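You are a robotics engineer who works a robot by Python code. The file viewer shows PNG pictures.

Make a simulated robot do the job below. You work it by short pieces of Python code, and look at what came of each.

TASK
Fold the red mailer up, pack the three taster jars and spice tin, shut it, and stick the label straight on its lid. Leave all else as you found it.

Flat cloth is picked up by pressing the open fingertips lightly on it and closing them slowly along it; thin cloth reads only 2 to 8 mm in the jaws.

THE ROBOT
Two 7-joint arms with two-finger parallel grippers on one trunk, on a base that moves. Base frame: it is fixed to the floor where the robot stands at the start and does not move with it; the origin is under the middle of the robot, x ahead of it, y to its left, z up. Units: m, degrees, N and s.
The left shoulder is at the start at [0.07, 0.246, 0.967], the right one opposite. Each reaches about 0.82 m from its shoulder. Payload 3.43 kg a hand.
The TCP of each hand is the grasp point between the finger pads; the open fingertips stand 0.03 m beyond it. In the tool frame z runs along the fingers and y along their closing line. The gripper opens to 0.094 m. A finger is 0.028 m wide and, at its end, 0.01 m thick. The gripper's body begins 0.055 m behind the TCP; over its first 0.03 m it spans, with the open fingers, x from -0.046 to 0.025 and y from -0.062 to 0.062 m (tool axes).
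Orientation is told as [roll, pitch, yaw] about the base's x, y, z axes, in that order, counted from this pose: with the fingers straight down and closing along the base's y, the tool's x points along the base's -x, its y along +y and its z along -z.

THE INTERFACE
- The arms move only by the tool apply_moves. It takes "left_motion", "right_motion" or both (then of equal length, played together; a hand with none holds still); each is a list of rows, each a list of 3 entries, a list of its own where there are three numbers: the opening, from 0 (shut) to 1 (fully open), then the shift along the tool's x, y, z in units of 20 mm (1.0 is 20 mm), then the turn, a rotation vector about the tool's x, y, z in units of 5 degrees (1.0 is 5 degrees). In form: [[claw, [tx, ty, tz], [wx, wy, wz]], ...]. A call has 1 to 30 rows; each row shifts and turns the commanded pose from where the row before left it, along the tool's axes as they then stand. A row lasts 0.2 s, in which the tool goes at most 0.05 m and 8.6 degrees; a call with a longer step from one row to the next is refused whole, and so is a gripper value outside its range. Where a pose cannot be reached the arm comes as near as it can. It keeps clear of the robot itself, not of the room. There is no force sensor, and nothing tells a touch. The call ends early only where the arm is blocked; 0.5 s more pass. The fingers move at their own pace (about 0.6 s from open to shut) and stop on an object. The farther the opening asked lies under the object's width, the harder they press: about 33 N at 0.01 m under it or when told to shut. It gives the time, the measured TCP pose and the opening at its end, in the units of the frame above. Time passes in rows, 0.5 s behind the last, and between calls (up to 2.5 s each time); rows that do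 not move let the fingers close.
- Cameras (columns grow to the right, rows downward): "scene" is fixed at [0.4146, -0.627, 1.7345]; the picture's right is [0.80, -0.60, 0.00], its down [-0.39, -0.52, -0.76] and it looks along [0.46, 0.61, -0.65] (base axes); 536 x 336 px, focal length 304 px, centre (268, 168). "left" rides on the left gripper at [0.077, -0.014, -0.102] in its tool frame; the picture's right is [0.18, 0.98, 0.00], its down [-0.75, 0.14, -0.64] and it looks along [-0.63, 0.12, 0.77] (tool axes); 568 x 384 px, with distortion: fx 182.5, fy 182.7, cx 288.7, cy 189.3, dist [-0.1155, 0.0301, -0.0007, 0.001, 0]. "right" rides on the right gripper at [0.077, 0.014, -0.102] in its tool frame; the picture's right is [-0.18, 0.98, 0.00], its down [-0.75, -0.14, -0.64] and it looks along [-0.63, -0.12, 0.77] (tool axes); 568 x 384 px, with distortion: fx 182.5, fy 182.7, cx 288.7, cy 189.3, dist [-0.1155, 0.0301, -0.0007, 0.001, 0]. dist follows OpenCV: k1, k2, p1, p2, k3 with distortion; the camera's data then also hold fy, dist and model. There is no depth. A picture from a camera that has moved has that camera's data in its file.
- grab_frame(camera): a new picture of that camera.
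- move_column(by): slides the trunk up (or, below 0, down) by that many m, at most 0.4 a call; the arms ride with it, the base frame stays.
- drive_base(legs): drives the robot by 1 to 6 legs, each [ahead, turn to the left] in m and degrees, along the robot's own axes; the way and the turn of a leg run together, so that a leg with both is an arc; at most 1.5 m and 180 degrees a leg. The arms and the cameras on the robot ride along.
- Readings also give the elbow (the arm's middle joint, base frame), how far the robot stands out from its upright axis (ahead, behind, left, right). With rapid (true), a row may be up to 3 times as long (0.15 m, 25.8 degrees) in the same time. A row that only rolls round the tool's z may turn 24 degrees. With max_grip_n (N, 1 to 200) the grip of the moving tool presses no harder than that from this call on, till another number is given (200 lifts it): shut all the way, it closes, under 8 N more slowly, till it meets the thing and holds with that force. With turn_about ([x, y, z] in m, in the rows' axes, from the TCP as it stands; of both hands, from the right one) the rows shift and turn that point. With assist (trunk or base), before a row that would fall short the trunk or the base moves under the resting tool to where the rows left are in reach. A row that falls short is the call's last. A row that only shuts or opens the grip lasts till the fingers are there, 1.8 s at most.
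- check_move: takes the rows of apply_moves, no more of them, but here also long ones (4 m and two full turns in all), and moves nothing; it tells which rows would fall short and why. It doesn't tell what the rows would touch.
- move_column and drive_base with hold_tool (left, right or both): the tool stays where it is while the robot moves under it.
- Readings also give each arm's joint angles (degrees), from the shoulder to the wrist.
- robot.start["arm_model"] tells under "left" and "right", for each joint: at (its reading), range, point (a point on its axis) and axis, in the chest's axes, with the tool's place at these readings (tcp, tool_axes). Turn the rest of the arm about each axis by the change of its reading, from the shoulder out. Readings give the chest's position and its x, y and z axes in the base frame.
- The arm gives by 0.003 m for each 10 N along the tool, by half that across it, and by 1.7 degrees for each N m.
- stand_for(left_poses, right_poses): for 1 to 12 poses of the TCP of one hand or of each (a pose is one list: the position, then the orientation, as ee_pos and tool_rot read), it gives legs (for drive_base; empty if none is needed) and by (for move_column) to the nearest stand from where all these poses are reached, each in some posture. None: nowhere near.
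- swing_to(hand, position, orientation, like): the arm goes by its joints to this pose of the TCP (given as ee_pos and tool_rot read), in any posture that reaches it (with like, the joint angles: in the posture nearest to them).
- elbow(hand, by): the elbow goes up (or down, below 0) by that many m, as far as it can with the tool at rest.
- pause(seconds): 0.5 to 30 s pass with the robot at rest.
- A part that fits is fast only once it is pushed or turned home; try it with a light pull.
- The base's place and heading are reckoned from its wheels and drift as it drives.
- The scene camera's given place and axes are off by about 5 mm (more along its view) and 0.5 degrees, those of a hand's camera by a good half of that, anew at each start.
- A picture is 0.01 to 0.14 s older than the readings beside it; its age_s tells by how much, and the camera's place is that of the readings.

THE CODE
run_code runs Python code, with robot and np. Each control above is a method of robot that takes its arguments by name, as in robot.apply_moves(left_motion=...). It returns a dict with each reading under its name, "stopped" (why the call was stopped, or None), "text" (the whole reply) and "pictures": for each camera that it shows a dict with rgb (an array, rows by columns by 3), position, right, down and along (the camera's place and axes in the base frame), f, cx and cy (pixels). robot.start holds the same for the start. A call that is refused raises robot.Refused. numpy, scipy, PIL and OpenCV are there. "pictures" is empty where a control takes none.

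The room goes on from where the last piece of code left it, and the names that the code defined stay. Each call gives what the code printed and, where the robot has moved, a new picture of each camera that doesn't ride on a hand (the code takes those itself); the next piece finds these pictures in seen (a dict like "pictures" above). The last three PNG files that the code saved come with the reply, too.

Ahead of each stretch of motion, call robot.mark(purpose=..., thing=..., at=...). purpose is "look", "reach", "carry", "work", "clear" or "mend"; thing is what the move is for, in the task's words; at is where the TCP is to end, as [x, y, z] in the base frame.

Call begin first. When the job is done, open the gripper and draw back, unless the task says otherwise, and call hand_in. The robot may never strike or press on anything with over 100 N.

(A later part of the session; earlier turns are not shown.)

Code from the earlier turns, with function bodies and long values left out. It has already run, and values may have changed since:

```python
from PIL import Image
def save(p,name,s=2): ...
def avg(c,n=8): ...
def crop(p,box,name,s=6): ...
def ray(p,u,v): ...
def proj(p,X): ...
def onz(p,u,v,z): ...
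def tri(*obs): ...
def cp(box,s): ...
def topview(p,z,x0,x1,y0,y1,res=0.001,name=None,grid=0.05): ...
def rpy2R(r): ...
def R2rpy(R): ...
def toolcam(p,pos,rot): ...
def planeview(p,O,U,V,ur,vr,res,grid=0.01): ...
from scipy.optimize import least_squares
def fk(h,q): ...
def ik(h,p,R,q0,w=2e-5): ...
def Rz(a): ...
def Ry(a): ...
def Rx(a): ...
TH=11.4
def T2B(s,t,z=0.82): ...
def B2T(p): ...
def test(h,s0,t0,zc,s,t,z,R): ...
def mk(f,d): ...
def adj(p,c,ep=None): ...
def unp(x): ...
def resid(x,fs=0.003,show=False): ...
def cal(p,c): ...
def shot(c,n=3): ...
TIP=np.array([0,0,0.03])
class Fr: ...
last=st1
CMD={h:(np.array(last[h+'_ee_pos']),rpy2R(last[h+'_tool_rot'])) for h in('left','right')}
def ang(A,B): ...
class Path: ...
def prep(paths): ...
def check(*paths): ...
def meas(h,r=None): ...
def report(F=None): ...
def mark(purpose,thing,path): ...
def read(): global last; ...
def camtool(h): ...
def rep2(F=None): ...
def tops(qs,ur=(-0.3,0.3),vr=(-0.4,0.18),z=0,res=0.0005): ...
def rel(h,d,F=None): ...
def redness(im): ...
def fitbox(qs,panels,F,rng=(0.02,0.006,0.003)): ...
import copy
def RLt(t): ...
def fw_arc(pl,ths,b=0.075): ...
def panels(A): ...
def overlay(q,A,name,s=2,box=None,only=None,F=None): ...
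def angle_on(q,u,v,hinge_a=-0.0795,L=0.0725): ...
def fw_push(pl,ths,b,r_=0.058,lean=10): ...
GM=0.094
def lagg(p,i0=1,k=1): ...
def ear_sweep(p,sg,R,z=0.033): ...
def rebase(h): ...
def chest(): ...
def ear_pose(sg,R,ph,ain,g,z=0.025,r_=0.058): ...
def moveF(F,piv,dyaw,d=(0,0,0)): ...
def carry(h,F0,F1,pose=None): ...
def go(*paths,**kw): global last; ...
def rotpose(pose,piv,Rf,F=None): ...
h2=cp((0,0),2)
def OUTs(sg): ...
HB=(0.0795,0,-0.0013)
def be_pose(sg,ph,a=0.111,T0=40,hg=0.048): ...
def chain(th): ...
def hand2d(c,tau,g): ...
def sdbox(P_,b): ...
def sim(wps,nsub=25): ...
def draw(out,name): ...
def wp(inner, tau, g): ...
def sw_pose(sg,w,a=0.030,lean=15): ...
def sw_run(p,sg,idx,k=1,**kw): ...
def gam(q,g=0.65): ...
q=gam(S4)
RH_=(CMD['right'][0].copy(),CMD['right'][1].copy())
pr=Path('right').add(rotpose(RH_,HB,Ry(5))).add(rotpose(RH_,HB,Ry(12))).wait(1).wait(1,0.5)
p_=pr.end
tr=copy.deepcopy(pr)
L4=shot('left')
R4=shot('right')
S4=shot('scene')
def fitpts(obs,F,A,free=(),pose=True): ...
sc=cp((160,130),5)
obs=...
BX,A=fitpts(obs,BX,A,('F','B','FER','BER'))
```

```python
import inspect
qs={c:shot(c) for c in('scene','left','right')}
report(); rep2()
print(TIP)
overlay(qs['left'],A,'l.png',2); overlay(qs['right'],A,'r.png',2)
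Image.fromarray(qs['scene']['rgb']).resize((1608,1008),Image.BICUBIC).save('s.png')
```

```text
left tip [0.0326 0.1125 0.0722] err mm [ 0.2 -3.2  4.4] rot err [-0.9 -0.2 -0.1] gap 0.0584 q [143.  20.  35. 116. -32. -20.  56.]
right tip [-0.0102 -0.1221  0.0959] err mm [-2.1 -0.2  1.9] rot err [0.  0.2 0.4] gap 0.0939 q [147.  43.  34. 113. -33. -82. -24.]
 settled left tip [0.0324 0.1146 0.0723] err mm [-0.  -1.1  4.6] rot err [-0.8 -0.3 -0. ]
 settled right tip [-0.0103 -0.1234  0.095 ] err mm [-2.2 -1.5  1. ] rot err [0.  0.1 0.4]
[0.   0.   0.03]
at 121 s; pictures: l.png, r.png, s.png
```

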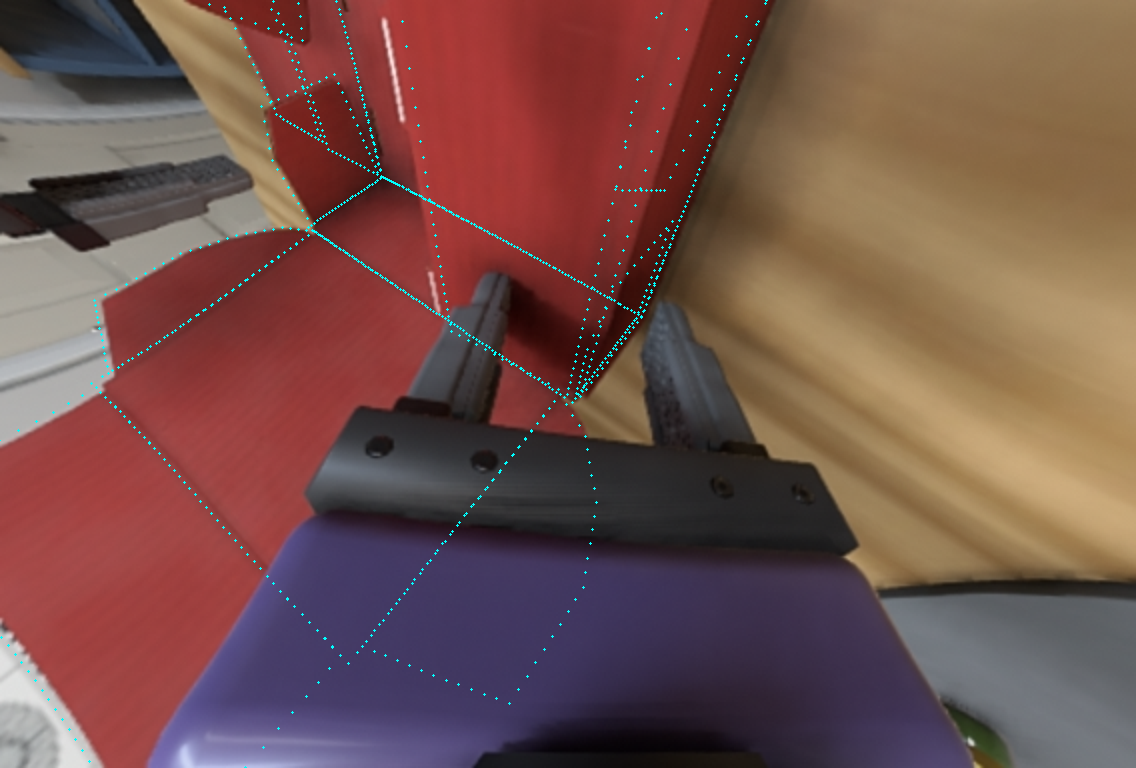

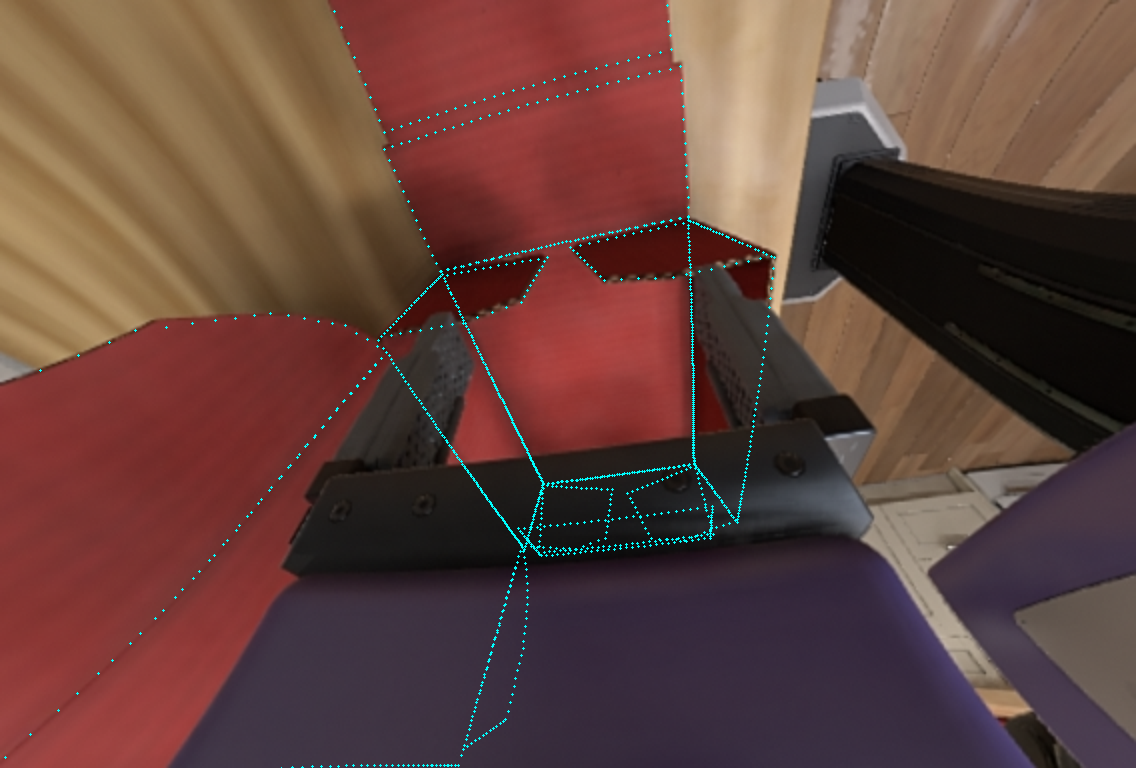

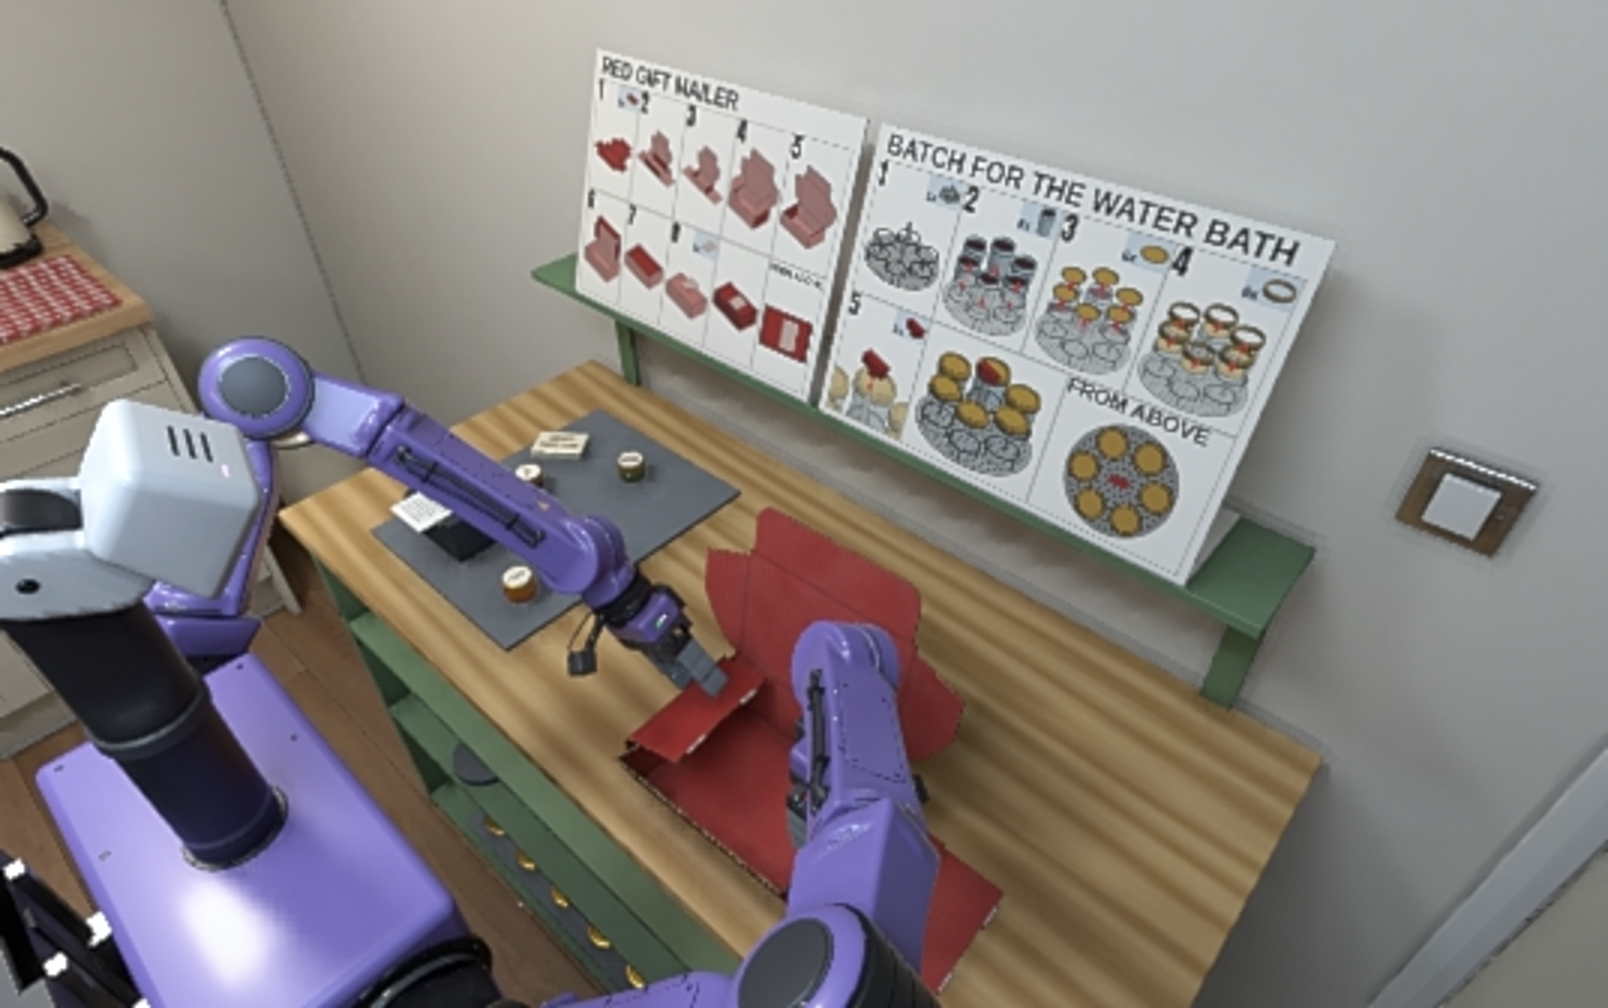

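```python
rebase('right')
pr=Path('right')
Rr=Rz(90)
pr.to(BX.pose((-0.004,-0.123,0.080),Rr),1.0,n=2)
i0=len(pr.pts)
for a,z,g in [(-0.003,0.077,0.086),(-0.002,0.0745,0.077),(-0.001,0.072,0.068),(0.0,0.070,0.060),(0.0,0.068,0.052)]:
    pr.add(BX.pose((a,-0.123,z),Rr),g/GM)
lagg(pr,i0,1)
mark('work','red mailer: hold front and back walls upright by their right ears',pr)
go(pr); report(); rep2()
qs={c:shot(c) for c in('scene','left','right')}
A1=dict(A,F=87,B=87)
overlay(qs['left'],A1,'l.png',2); overlay(qs['right'],A1,'r.png',2); crop(qs['scene'],(180,150,360,336),'s.png',6)
```

```text
left tip [0.0313 0.1148 0.0702] err mm [-1.2 -0.9  2.5] rot err [-0.4 -0.2  0. ] gap 0.0578 q [143.  20.  35. 116. -32. -20.  56.]
right tip [ 0.0032 -0.1213  0.0714] err mm [3.2 1.7 3.4] rot err [-0.  -0.4 -0. ] gap 0.0511 q [142.  42.  36. 111. -37. -79. -26.]
 settled left tip [0.031  0.1156 0.0707] err mm [-1.5 -0.2  3. ] rot err [-0.4 -0.3 -0.2]
 settled right tip [ 0.0021 -0.1227  0.0717] err mm [2.1 0.3 3.7] rot err [ 0.  -0.3  0. ]
at 122 s; pictures: scene, l.png, r.png, s.png
```

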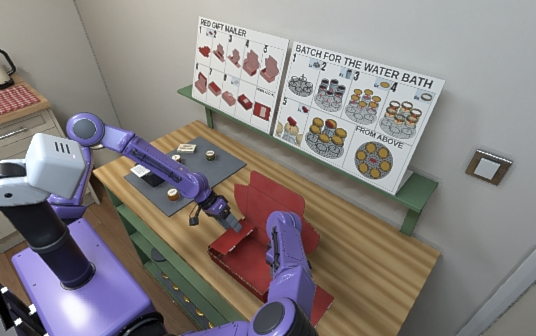

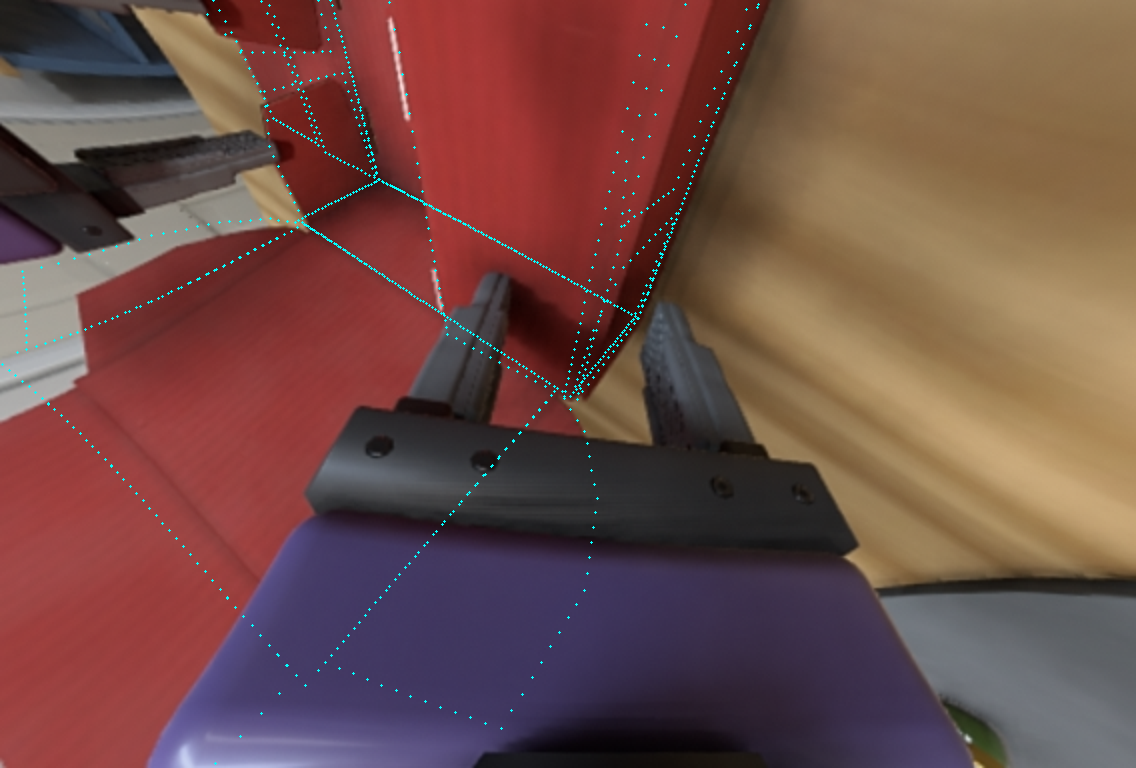

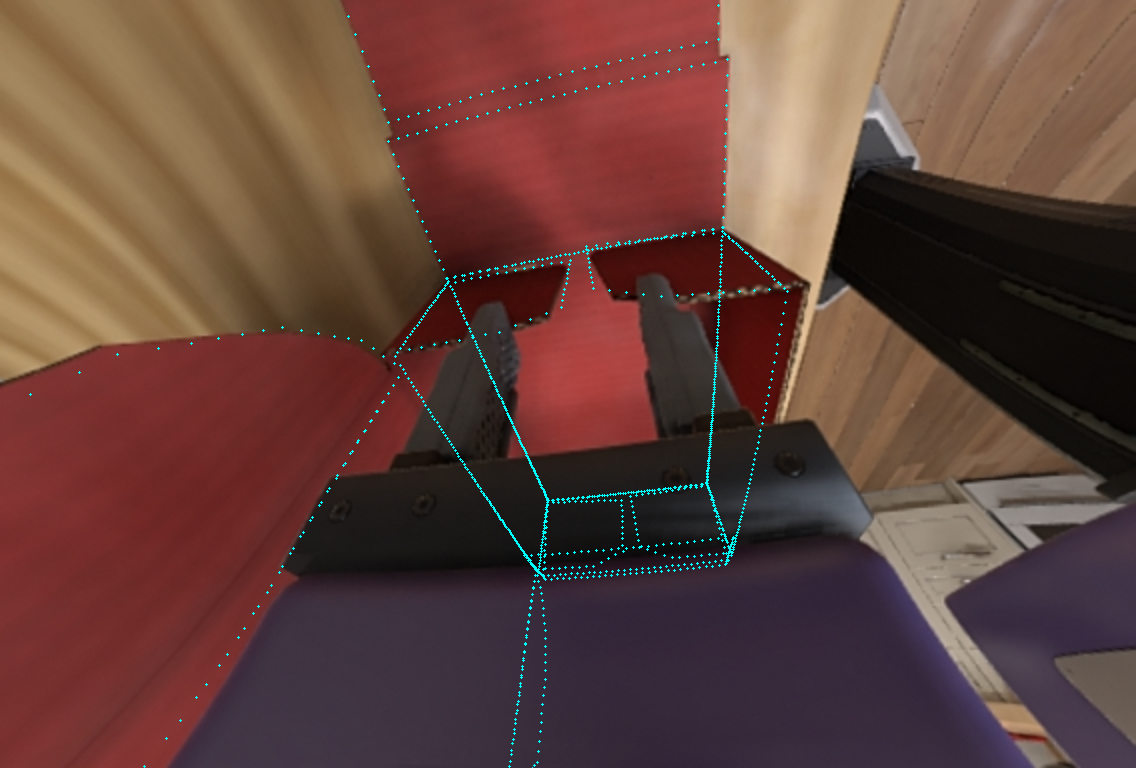

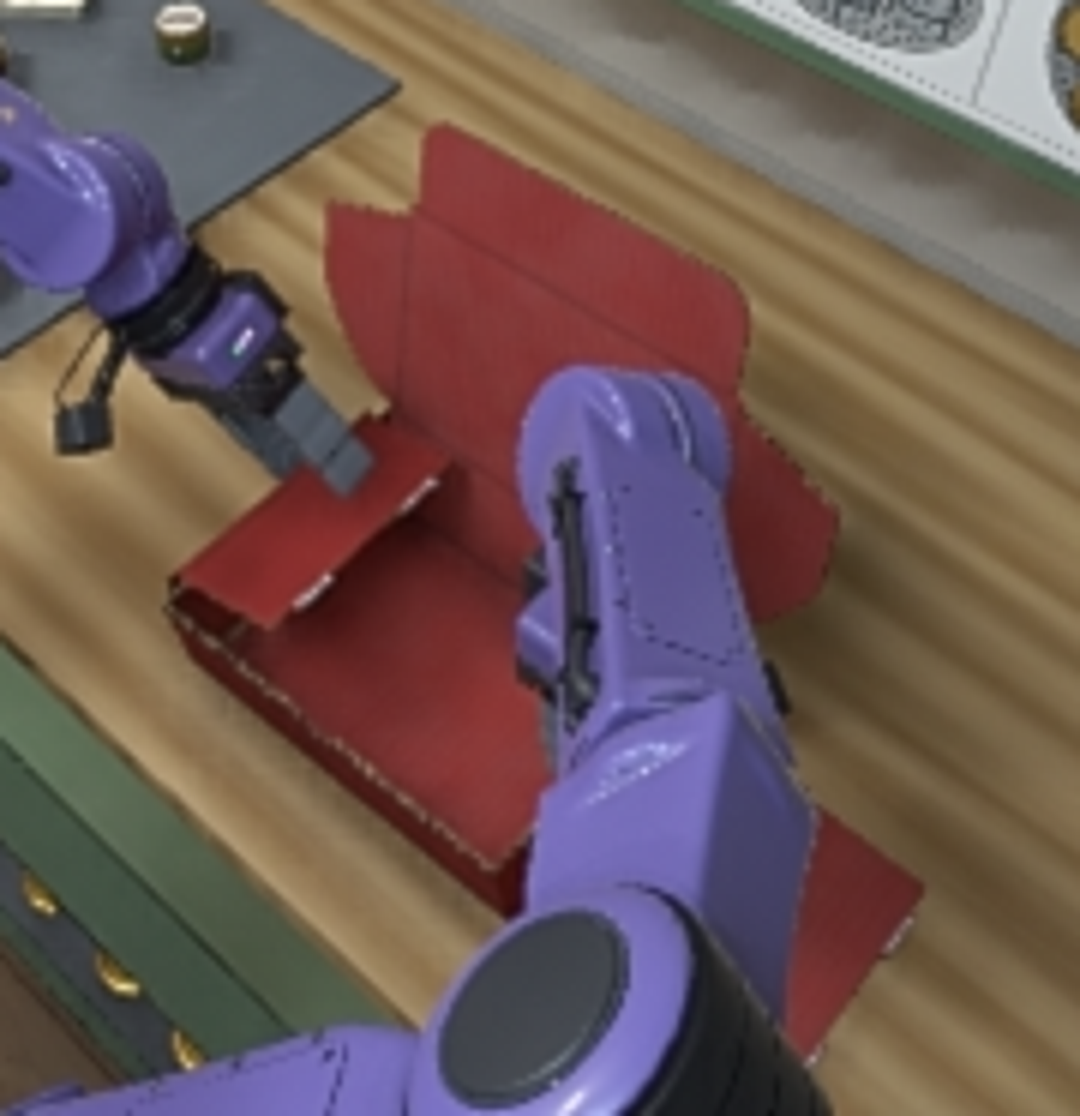

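```python
bx=(170,100,430,220)
crop(gam(qs['right']),bx,'r.png',5)
overlay(gam(qs['right']),dict(A,F=81,B=82),'r2.png',5,bx)
overlay(gam(qs['left']),dict(A,F=81,B=82,IL=45),'l.png',4,(80,0,400,220))
```

```text
at 122 s; pictures: r.png, r2.png, l.png
```

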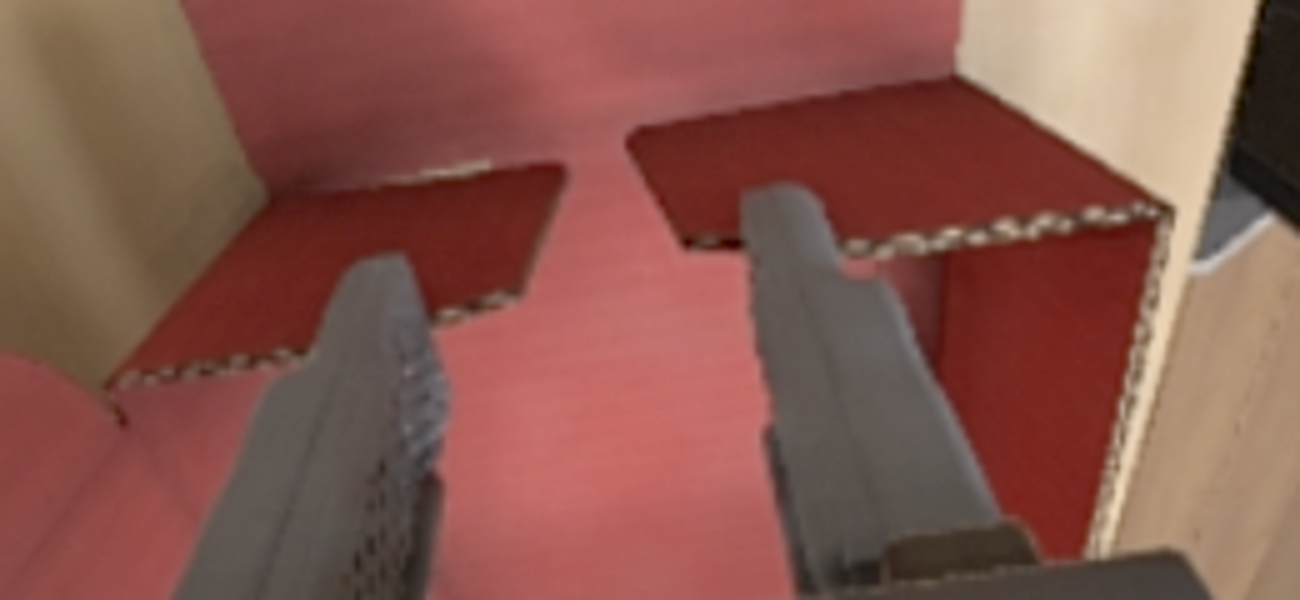

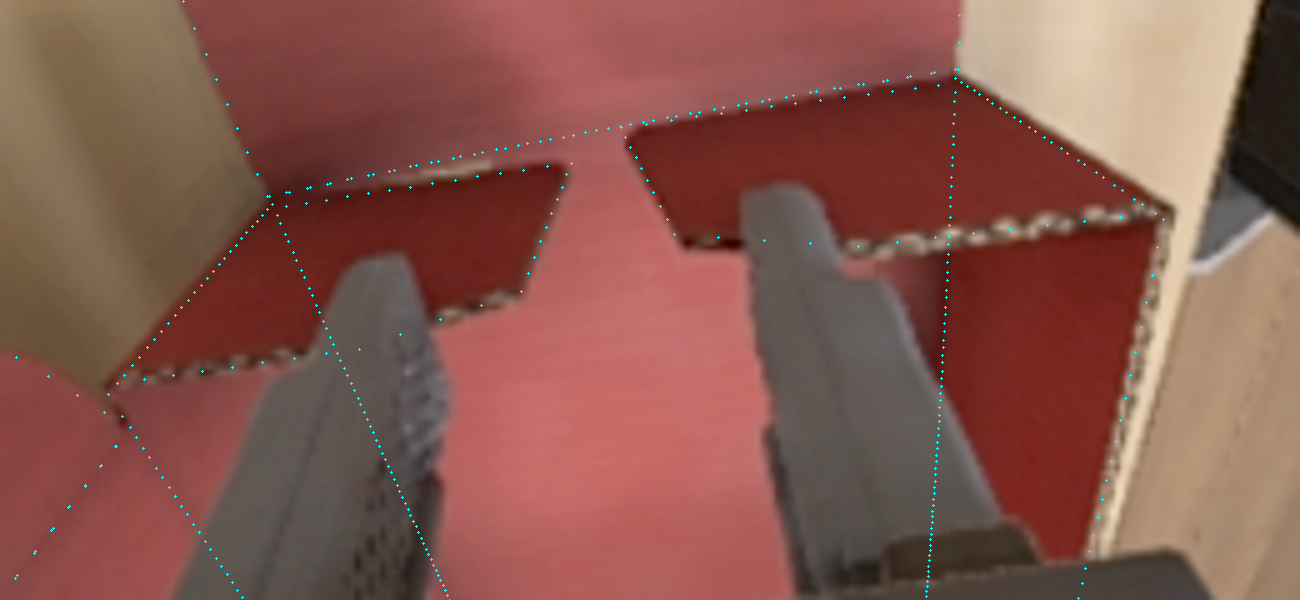

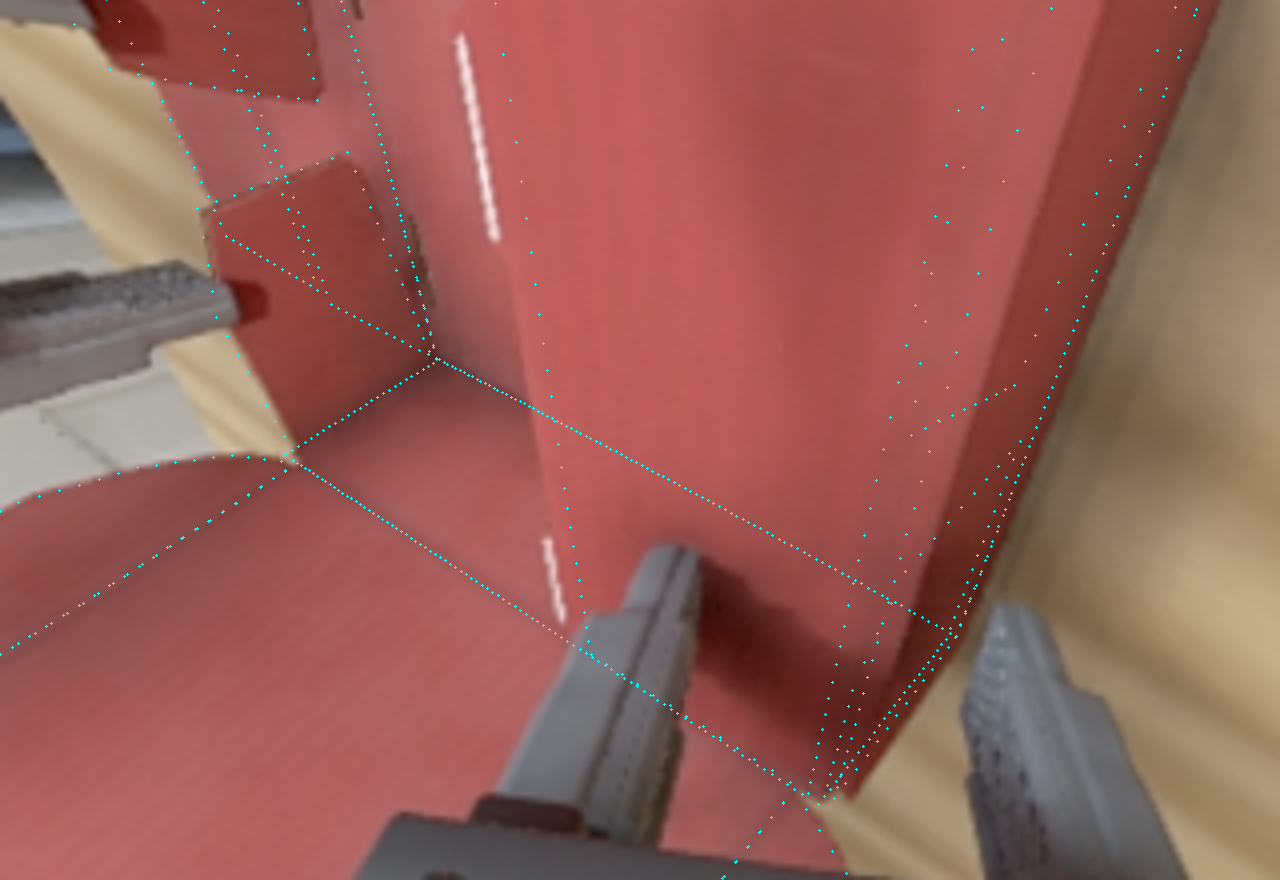

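```python
pr=Path('right')
i0=len(pr.pts)
for a,z,g in [(-0.001,0.066,0.046),(-0.001,0.0645,0.040),(-0.001,0.063,0.035)]:
    pr.add(BX.pose((a,-0.123,z),Rr),g/GM)
lagg(pr,i0,1)
mark('work','red mailer: hold front and back walls upright by their right ears',pr)
go(pr); report(); rep2()
qs={c:shot(c) for c in('scene','left','right')}
A1=dict(A,F=86,B=86,IL=45)
overlay(gam(qs['right']),A1,'r2.png',5,bx); overlay(gam(qs['left']),A1,'l.png',4,(80,0,400,220)); crop(qs['scene'],(180,150,360,336),'s.png',6)
```

```text
left tip [0.0313 0.1151 0.0697] err mm [-1.2 -0.6  1.9] rot err [-0.3 -0.1 -0.2] gap 0.0577 q [143.  20.  35. 116. -32. -20.  56.]
right tip [ 0.0026 -0.121   0.0669] err mm [3.6 2.  3.9] rot err [ 0.  -0.5  0.1] gap 0.0345 q [142.  42.  35. 112. -38. -78. -26.]
 settled left tip [0.031  0.116  0.0702] err mm [-1.5  0.2  2.4] rot err [-0.3 -0.3 -0.2]
 settled right tip [ 0.001  -0.1227  0.0654] err mm [2.  0.3 2.4] rot err [-0.  -0.4  0.2]
at 123 s; pictures: scene, r2.png, l.png, s.png
```

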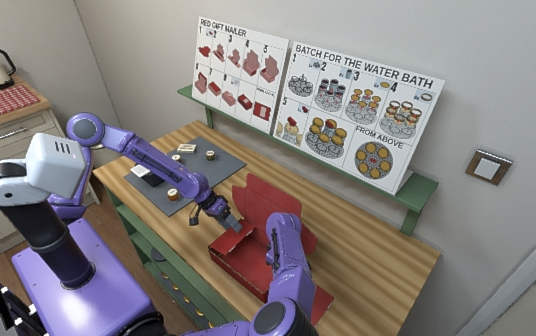

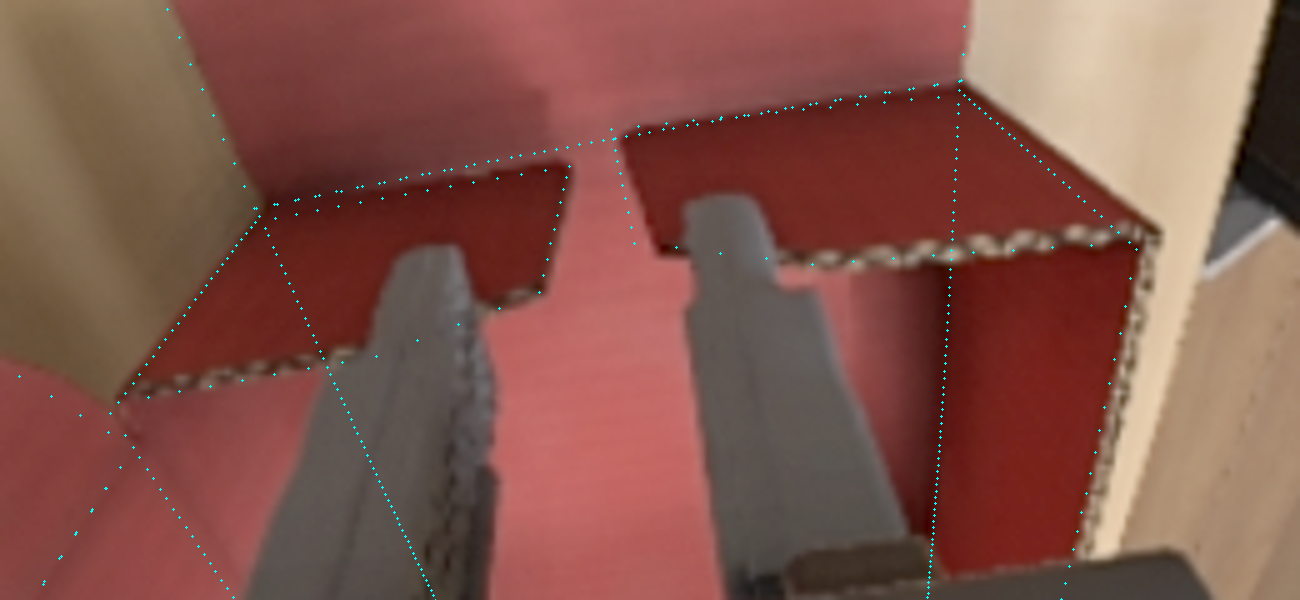

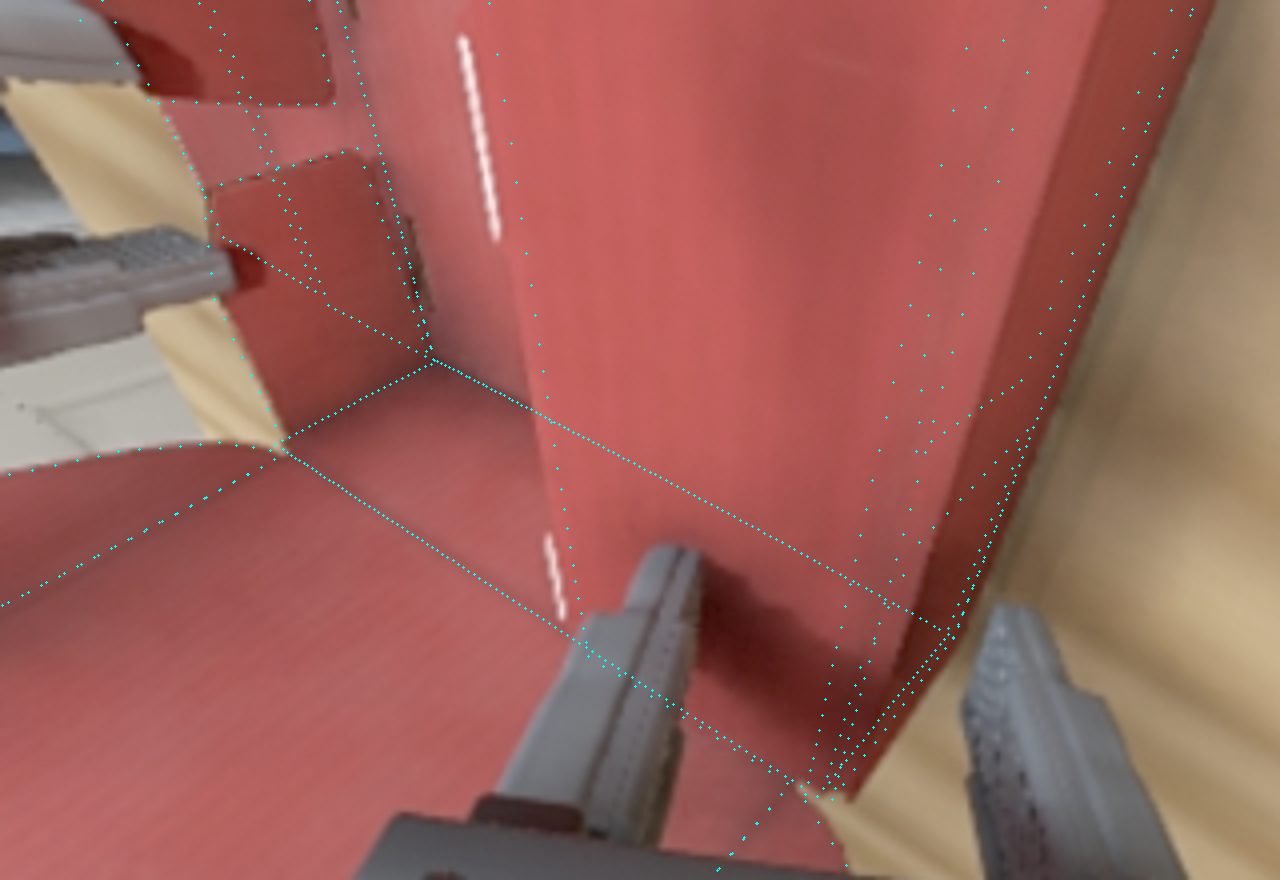

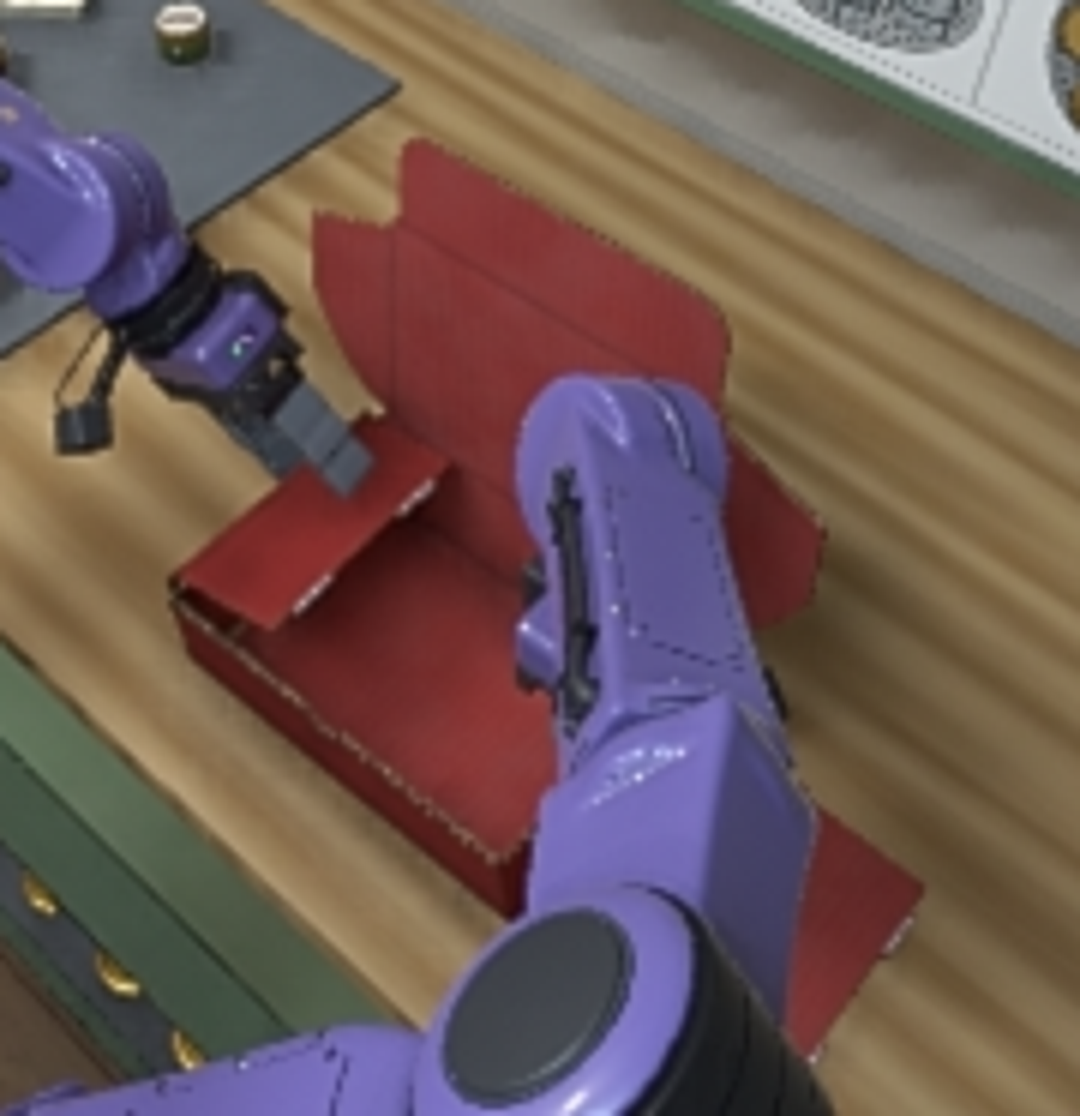

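```python
def wpo(inner,tau,uo=-0.003):
    g=(inner[0]-uo)/np.cos(np.radians(tau)); return wp(inner,tau,g)
print(BX.inv(CMD['left'][0]+CMD['left'][1]@TIP))
pl=Path('left'); pr=Path('right')
W=[wpo((0.0335,0.077),29,-0.009),wpo((0.0335,0.072),28,-0.005),wpo((0.0325,0.067),26),wpo((0.031,0.062),24),wpo((0.029,0.057),21),wpo((0.0265,0.052),17)]
for w in W: pl.add(sw_pose(1,w,a=0.0325),w[3]/GM)
lagg(pl,1,1)
pr.to(BX.pose((-0.001,-0.123,0.062),Ry(-2.5)@Rr),0.032/GM,n=2)
for sgn in (1,-1): 
    p,R=pr.end[0],pr.end[1]; print(BX.inv(p+R@(TIP+np.array([0,sgn*0.022,0]))))
print(np.round(W,4))
```

```text
[0.0325 0.1157 0.0677]
[-0.023 -0.123  0.061]
[ 0.021 -0.123  0.063]
[[ 0.0122  0.0652 29.      0.0486]
 [ 0.0143  0.0618 28.      0.0436]
 [ 0.0148  0.0583 26.      0.0395]
 [ 0.014   0.0544 24.      0.0372]
 [ 0.013   0.0509 21.      0.0343]
 [ 0.0118  0.0475 17.      0.0308]]
at 123 s; pictures: none, as the robot has not moved
```

```python
mark('work','red mailer: roll the left inner wall down over the ears',pl)
go(pl,pr); report(); rep2()
qs={c:shot(c) for c in('scene','left','right')}
A1=dict(A,F=86,B=86,OL=90,SL=73,IL=72)
overlay(gam(qs['right']),A1,'r2.png',5,bx); overlay(gam(qs['left']),A1,'l.png',4,(80,0,400,220)); crop(qs['scene'],(180,150,360,336),'s.png',6)
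```

```text
left tip [0.0316 0.1103 0.0505] err mm [-0.9 -1.   3. ] rot err [-0.5 -0.3 -0.1] gap 0.0317 q [146.   4.  33. 112. -28. -25.  64.]
right tip [ 0.0032 -0.1211  0.0655] err mm [4.2 1.9 3.5] rot err [-0.  -0.5 -0.1] gap 0.0303 q [143.  43.  35. 114. -41. -75. -24.]
 settled left tip [0.0307 0.1106 0.0519] err mm [-1.8 -0.7  4.5] rot err [-0.5 -0.4 -0.2]
 settled right tip [ 0.0009 -0.124   0.0643] err mm [ 1.9 -1.   2.3] rot err [-0.  -0.5 -0.1]
at 125 s; pictures: scene, r2.png, l.png, s.png
```

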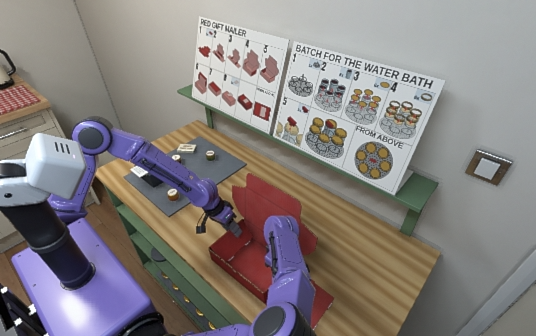

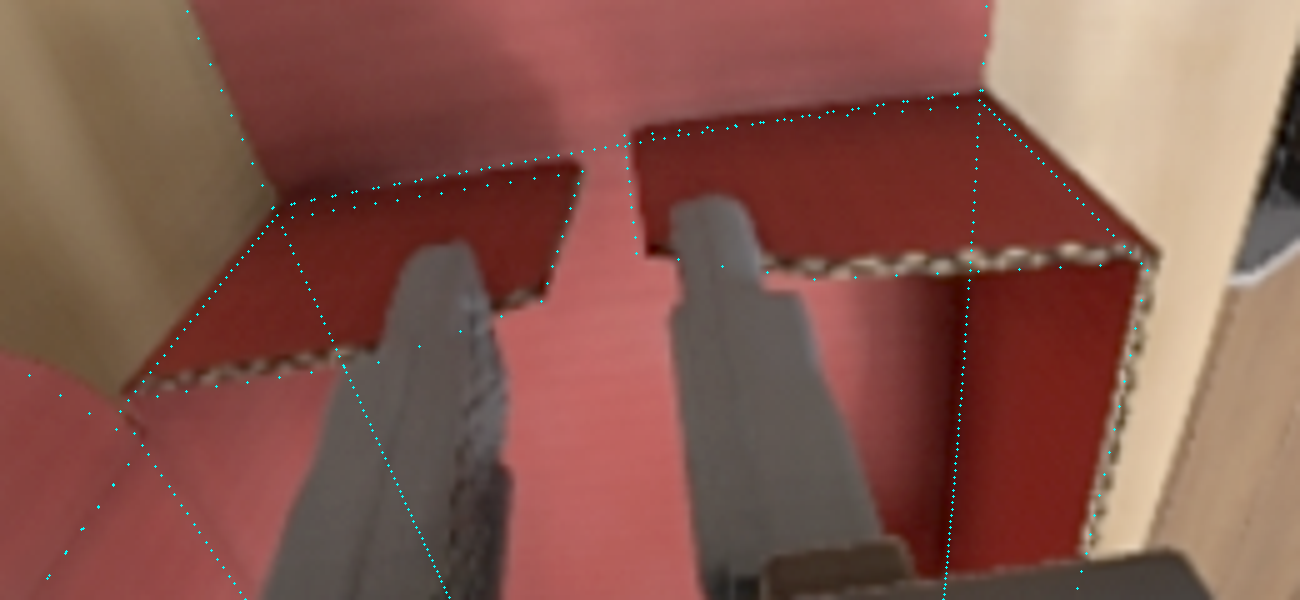

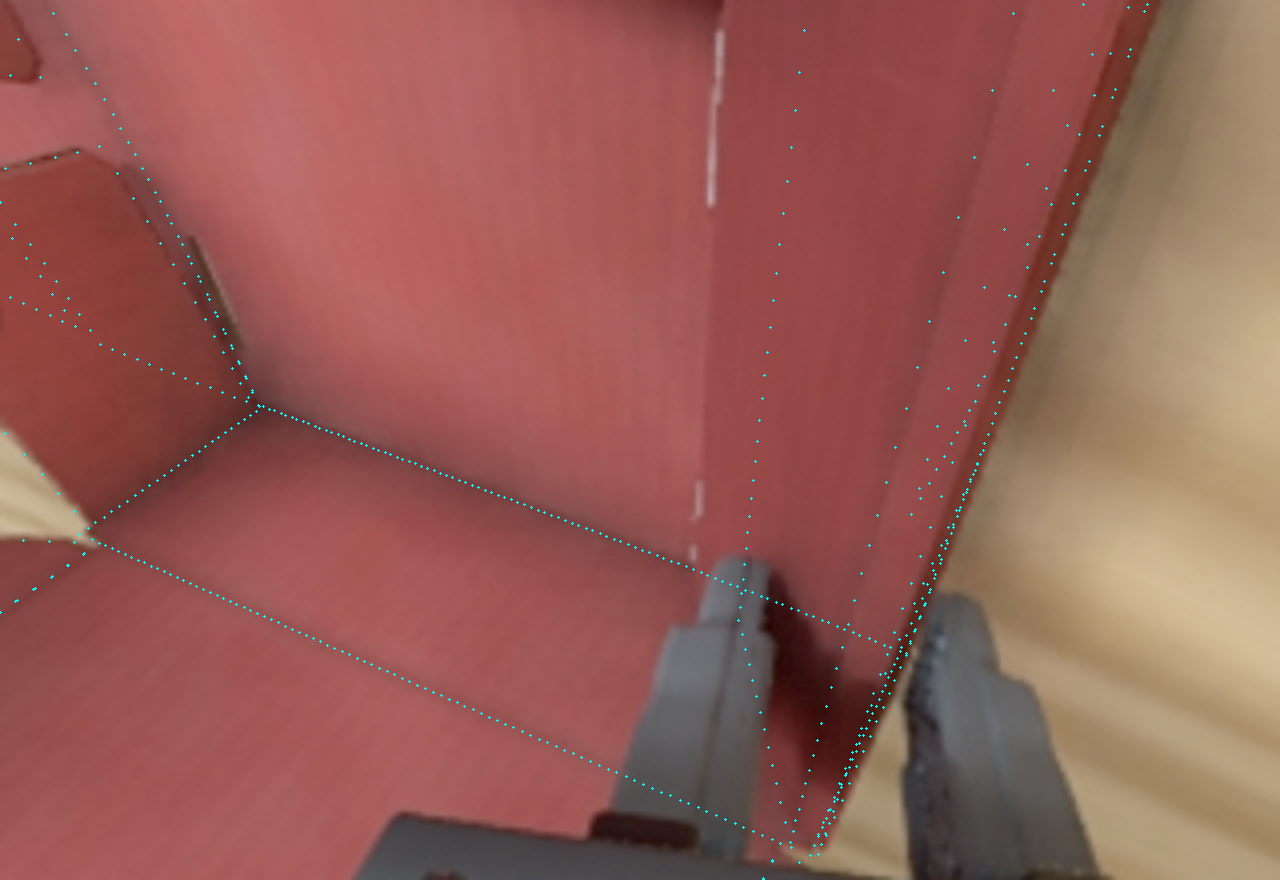

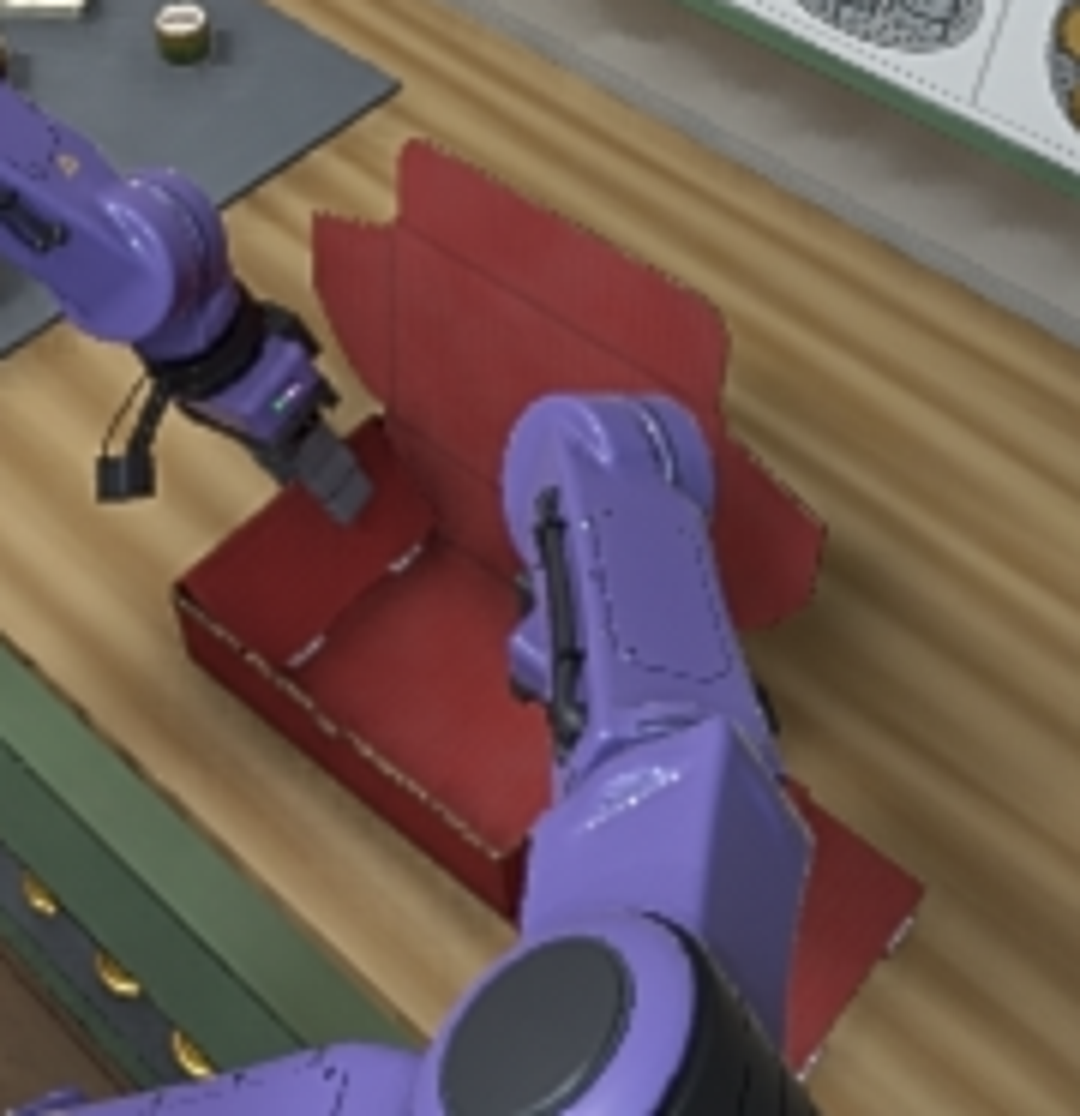

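```python
pl=Path('left')
W=[wpo((0.0235,0.046),13),wpo((0.020,0.040),9),wpo((0.0165,0.034),5.5),wpo((0.0135,0.028),2.5,-0.004),wpo((0.011,0.023),0,-0.004),(0.003,0.020,0,0.008)]
for w in W: pl.add(sw_pose(1,w,a=0.031),w[3]/GM)
lagg(pl,1,1)
print(np.round(W,4))
mark('work','red mailer: press the left inner wall out against the ears',pl)
go(pl); report(); rep2(); print(last['text'])
qs={c:shot(c) for c in('scene','left','right')}
A1=dict(A,F=86,B=86,OL=90,SL=90,IL=90)
overlay(gam(qs['left']),A1,'l.png',4,(80,0,400,220)); crop(qs['scene'],(180,150,360,336),'s.png',6)
```

```text
[[ 0.0102  0.0429 13.      0.0272]
 [ 0.0085  0.0382  9.      0.0233]
 [ 0.0068  0.0331  5.5     0.0196]
 [ 0.0047  0.0276  2.5     0.0175]
 [ 0.0035  0.023   0.      0.015 ]
 [ 0.003   0.02    0.      0.008 ]]
left tip [0.0293 0.1157 0.035 ] err mm [-1.7 -4.3 15. ] rot err [-2.6 -0.4 -0.1] gap 0.0191 q [147.  -8.  33. 106. -25. -37.  72.]
right tip [ 0.0028 -0.1213  0.0657] err mm [3.8 1.7 3.7] rot err [-0.1 -0.5 -0. ] gap 0.0303 q [143.  43.  35. 114. -41. -75. -25.]
 settled left tip [0.0294 0.1147 0.034 ] err mm [-1.6 -5.3 14. ] rot err [-2.6 -0.4 -0.2]
 settled right tip [ 0.0006 -0.1242  0.0644] err mm [ 1.6 -1.2  2.4] rot err [-0.  -0.6 -0.1]
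time: 126.5
left_ee_pos: [0.7027, 0.0059, 0.8869]
left_tool_rot: [-2.7, -15.4, 14.2]
left_finger_gap: 0.0191
left_joint angles: [147.0, -8.1, 33.2, 105.9, -25.3, -37.3, 71.6]
left_elbow: [0.4444, 0.134, 1.2917]
right_ee_pos: [0.7393, -0.2304, 0.9187]
right_tool_rot: [-3.0, 0.1, 103.6]
right_finger_gap: 0.0303
right_joint angles: [142.6, 43.2, 34.7, 113.9, -41.4, -75.2, -24.7]
right_elbow: [0.5412, -0.4815, 1.2329]
left joints allow a turn about the tool's z of: [290.0, -20.0]
trunk travel left (down, up): [-0.648, 0.192]
robot x, y, heading: [0.2368, -0.0978, 11.3]
stands out: [0.513, 0.272, 0.309, 0.512]
chest position: [0.2347, -0.1004, 1.0682]
chest axes: [[0.9819, 0.1896, 0.0032], [-0.1896, 0.9819, 0.0002], [-0.0031, -0.0008, 1.0]]
at 126 s; pictures: scene, l.png, s.png
```

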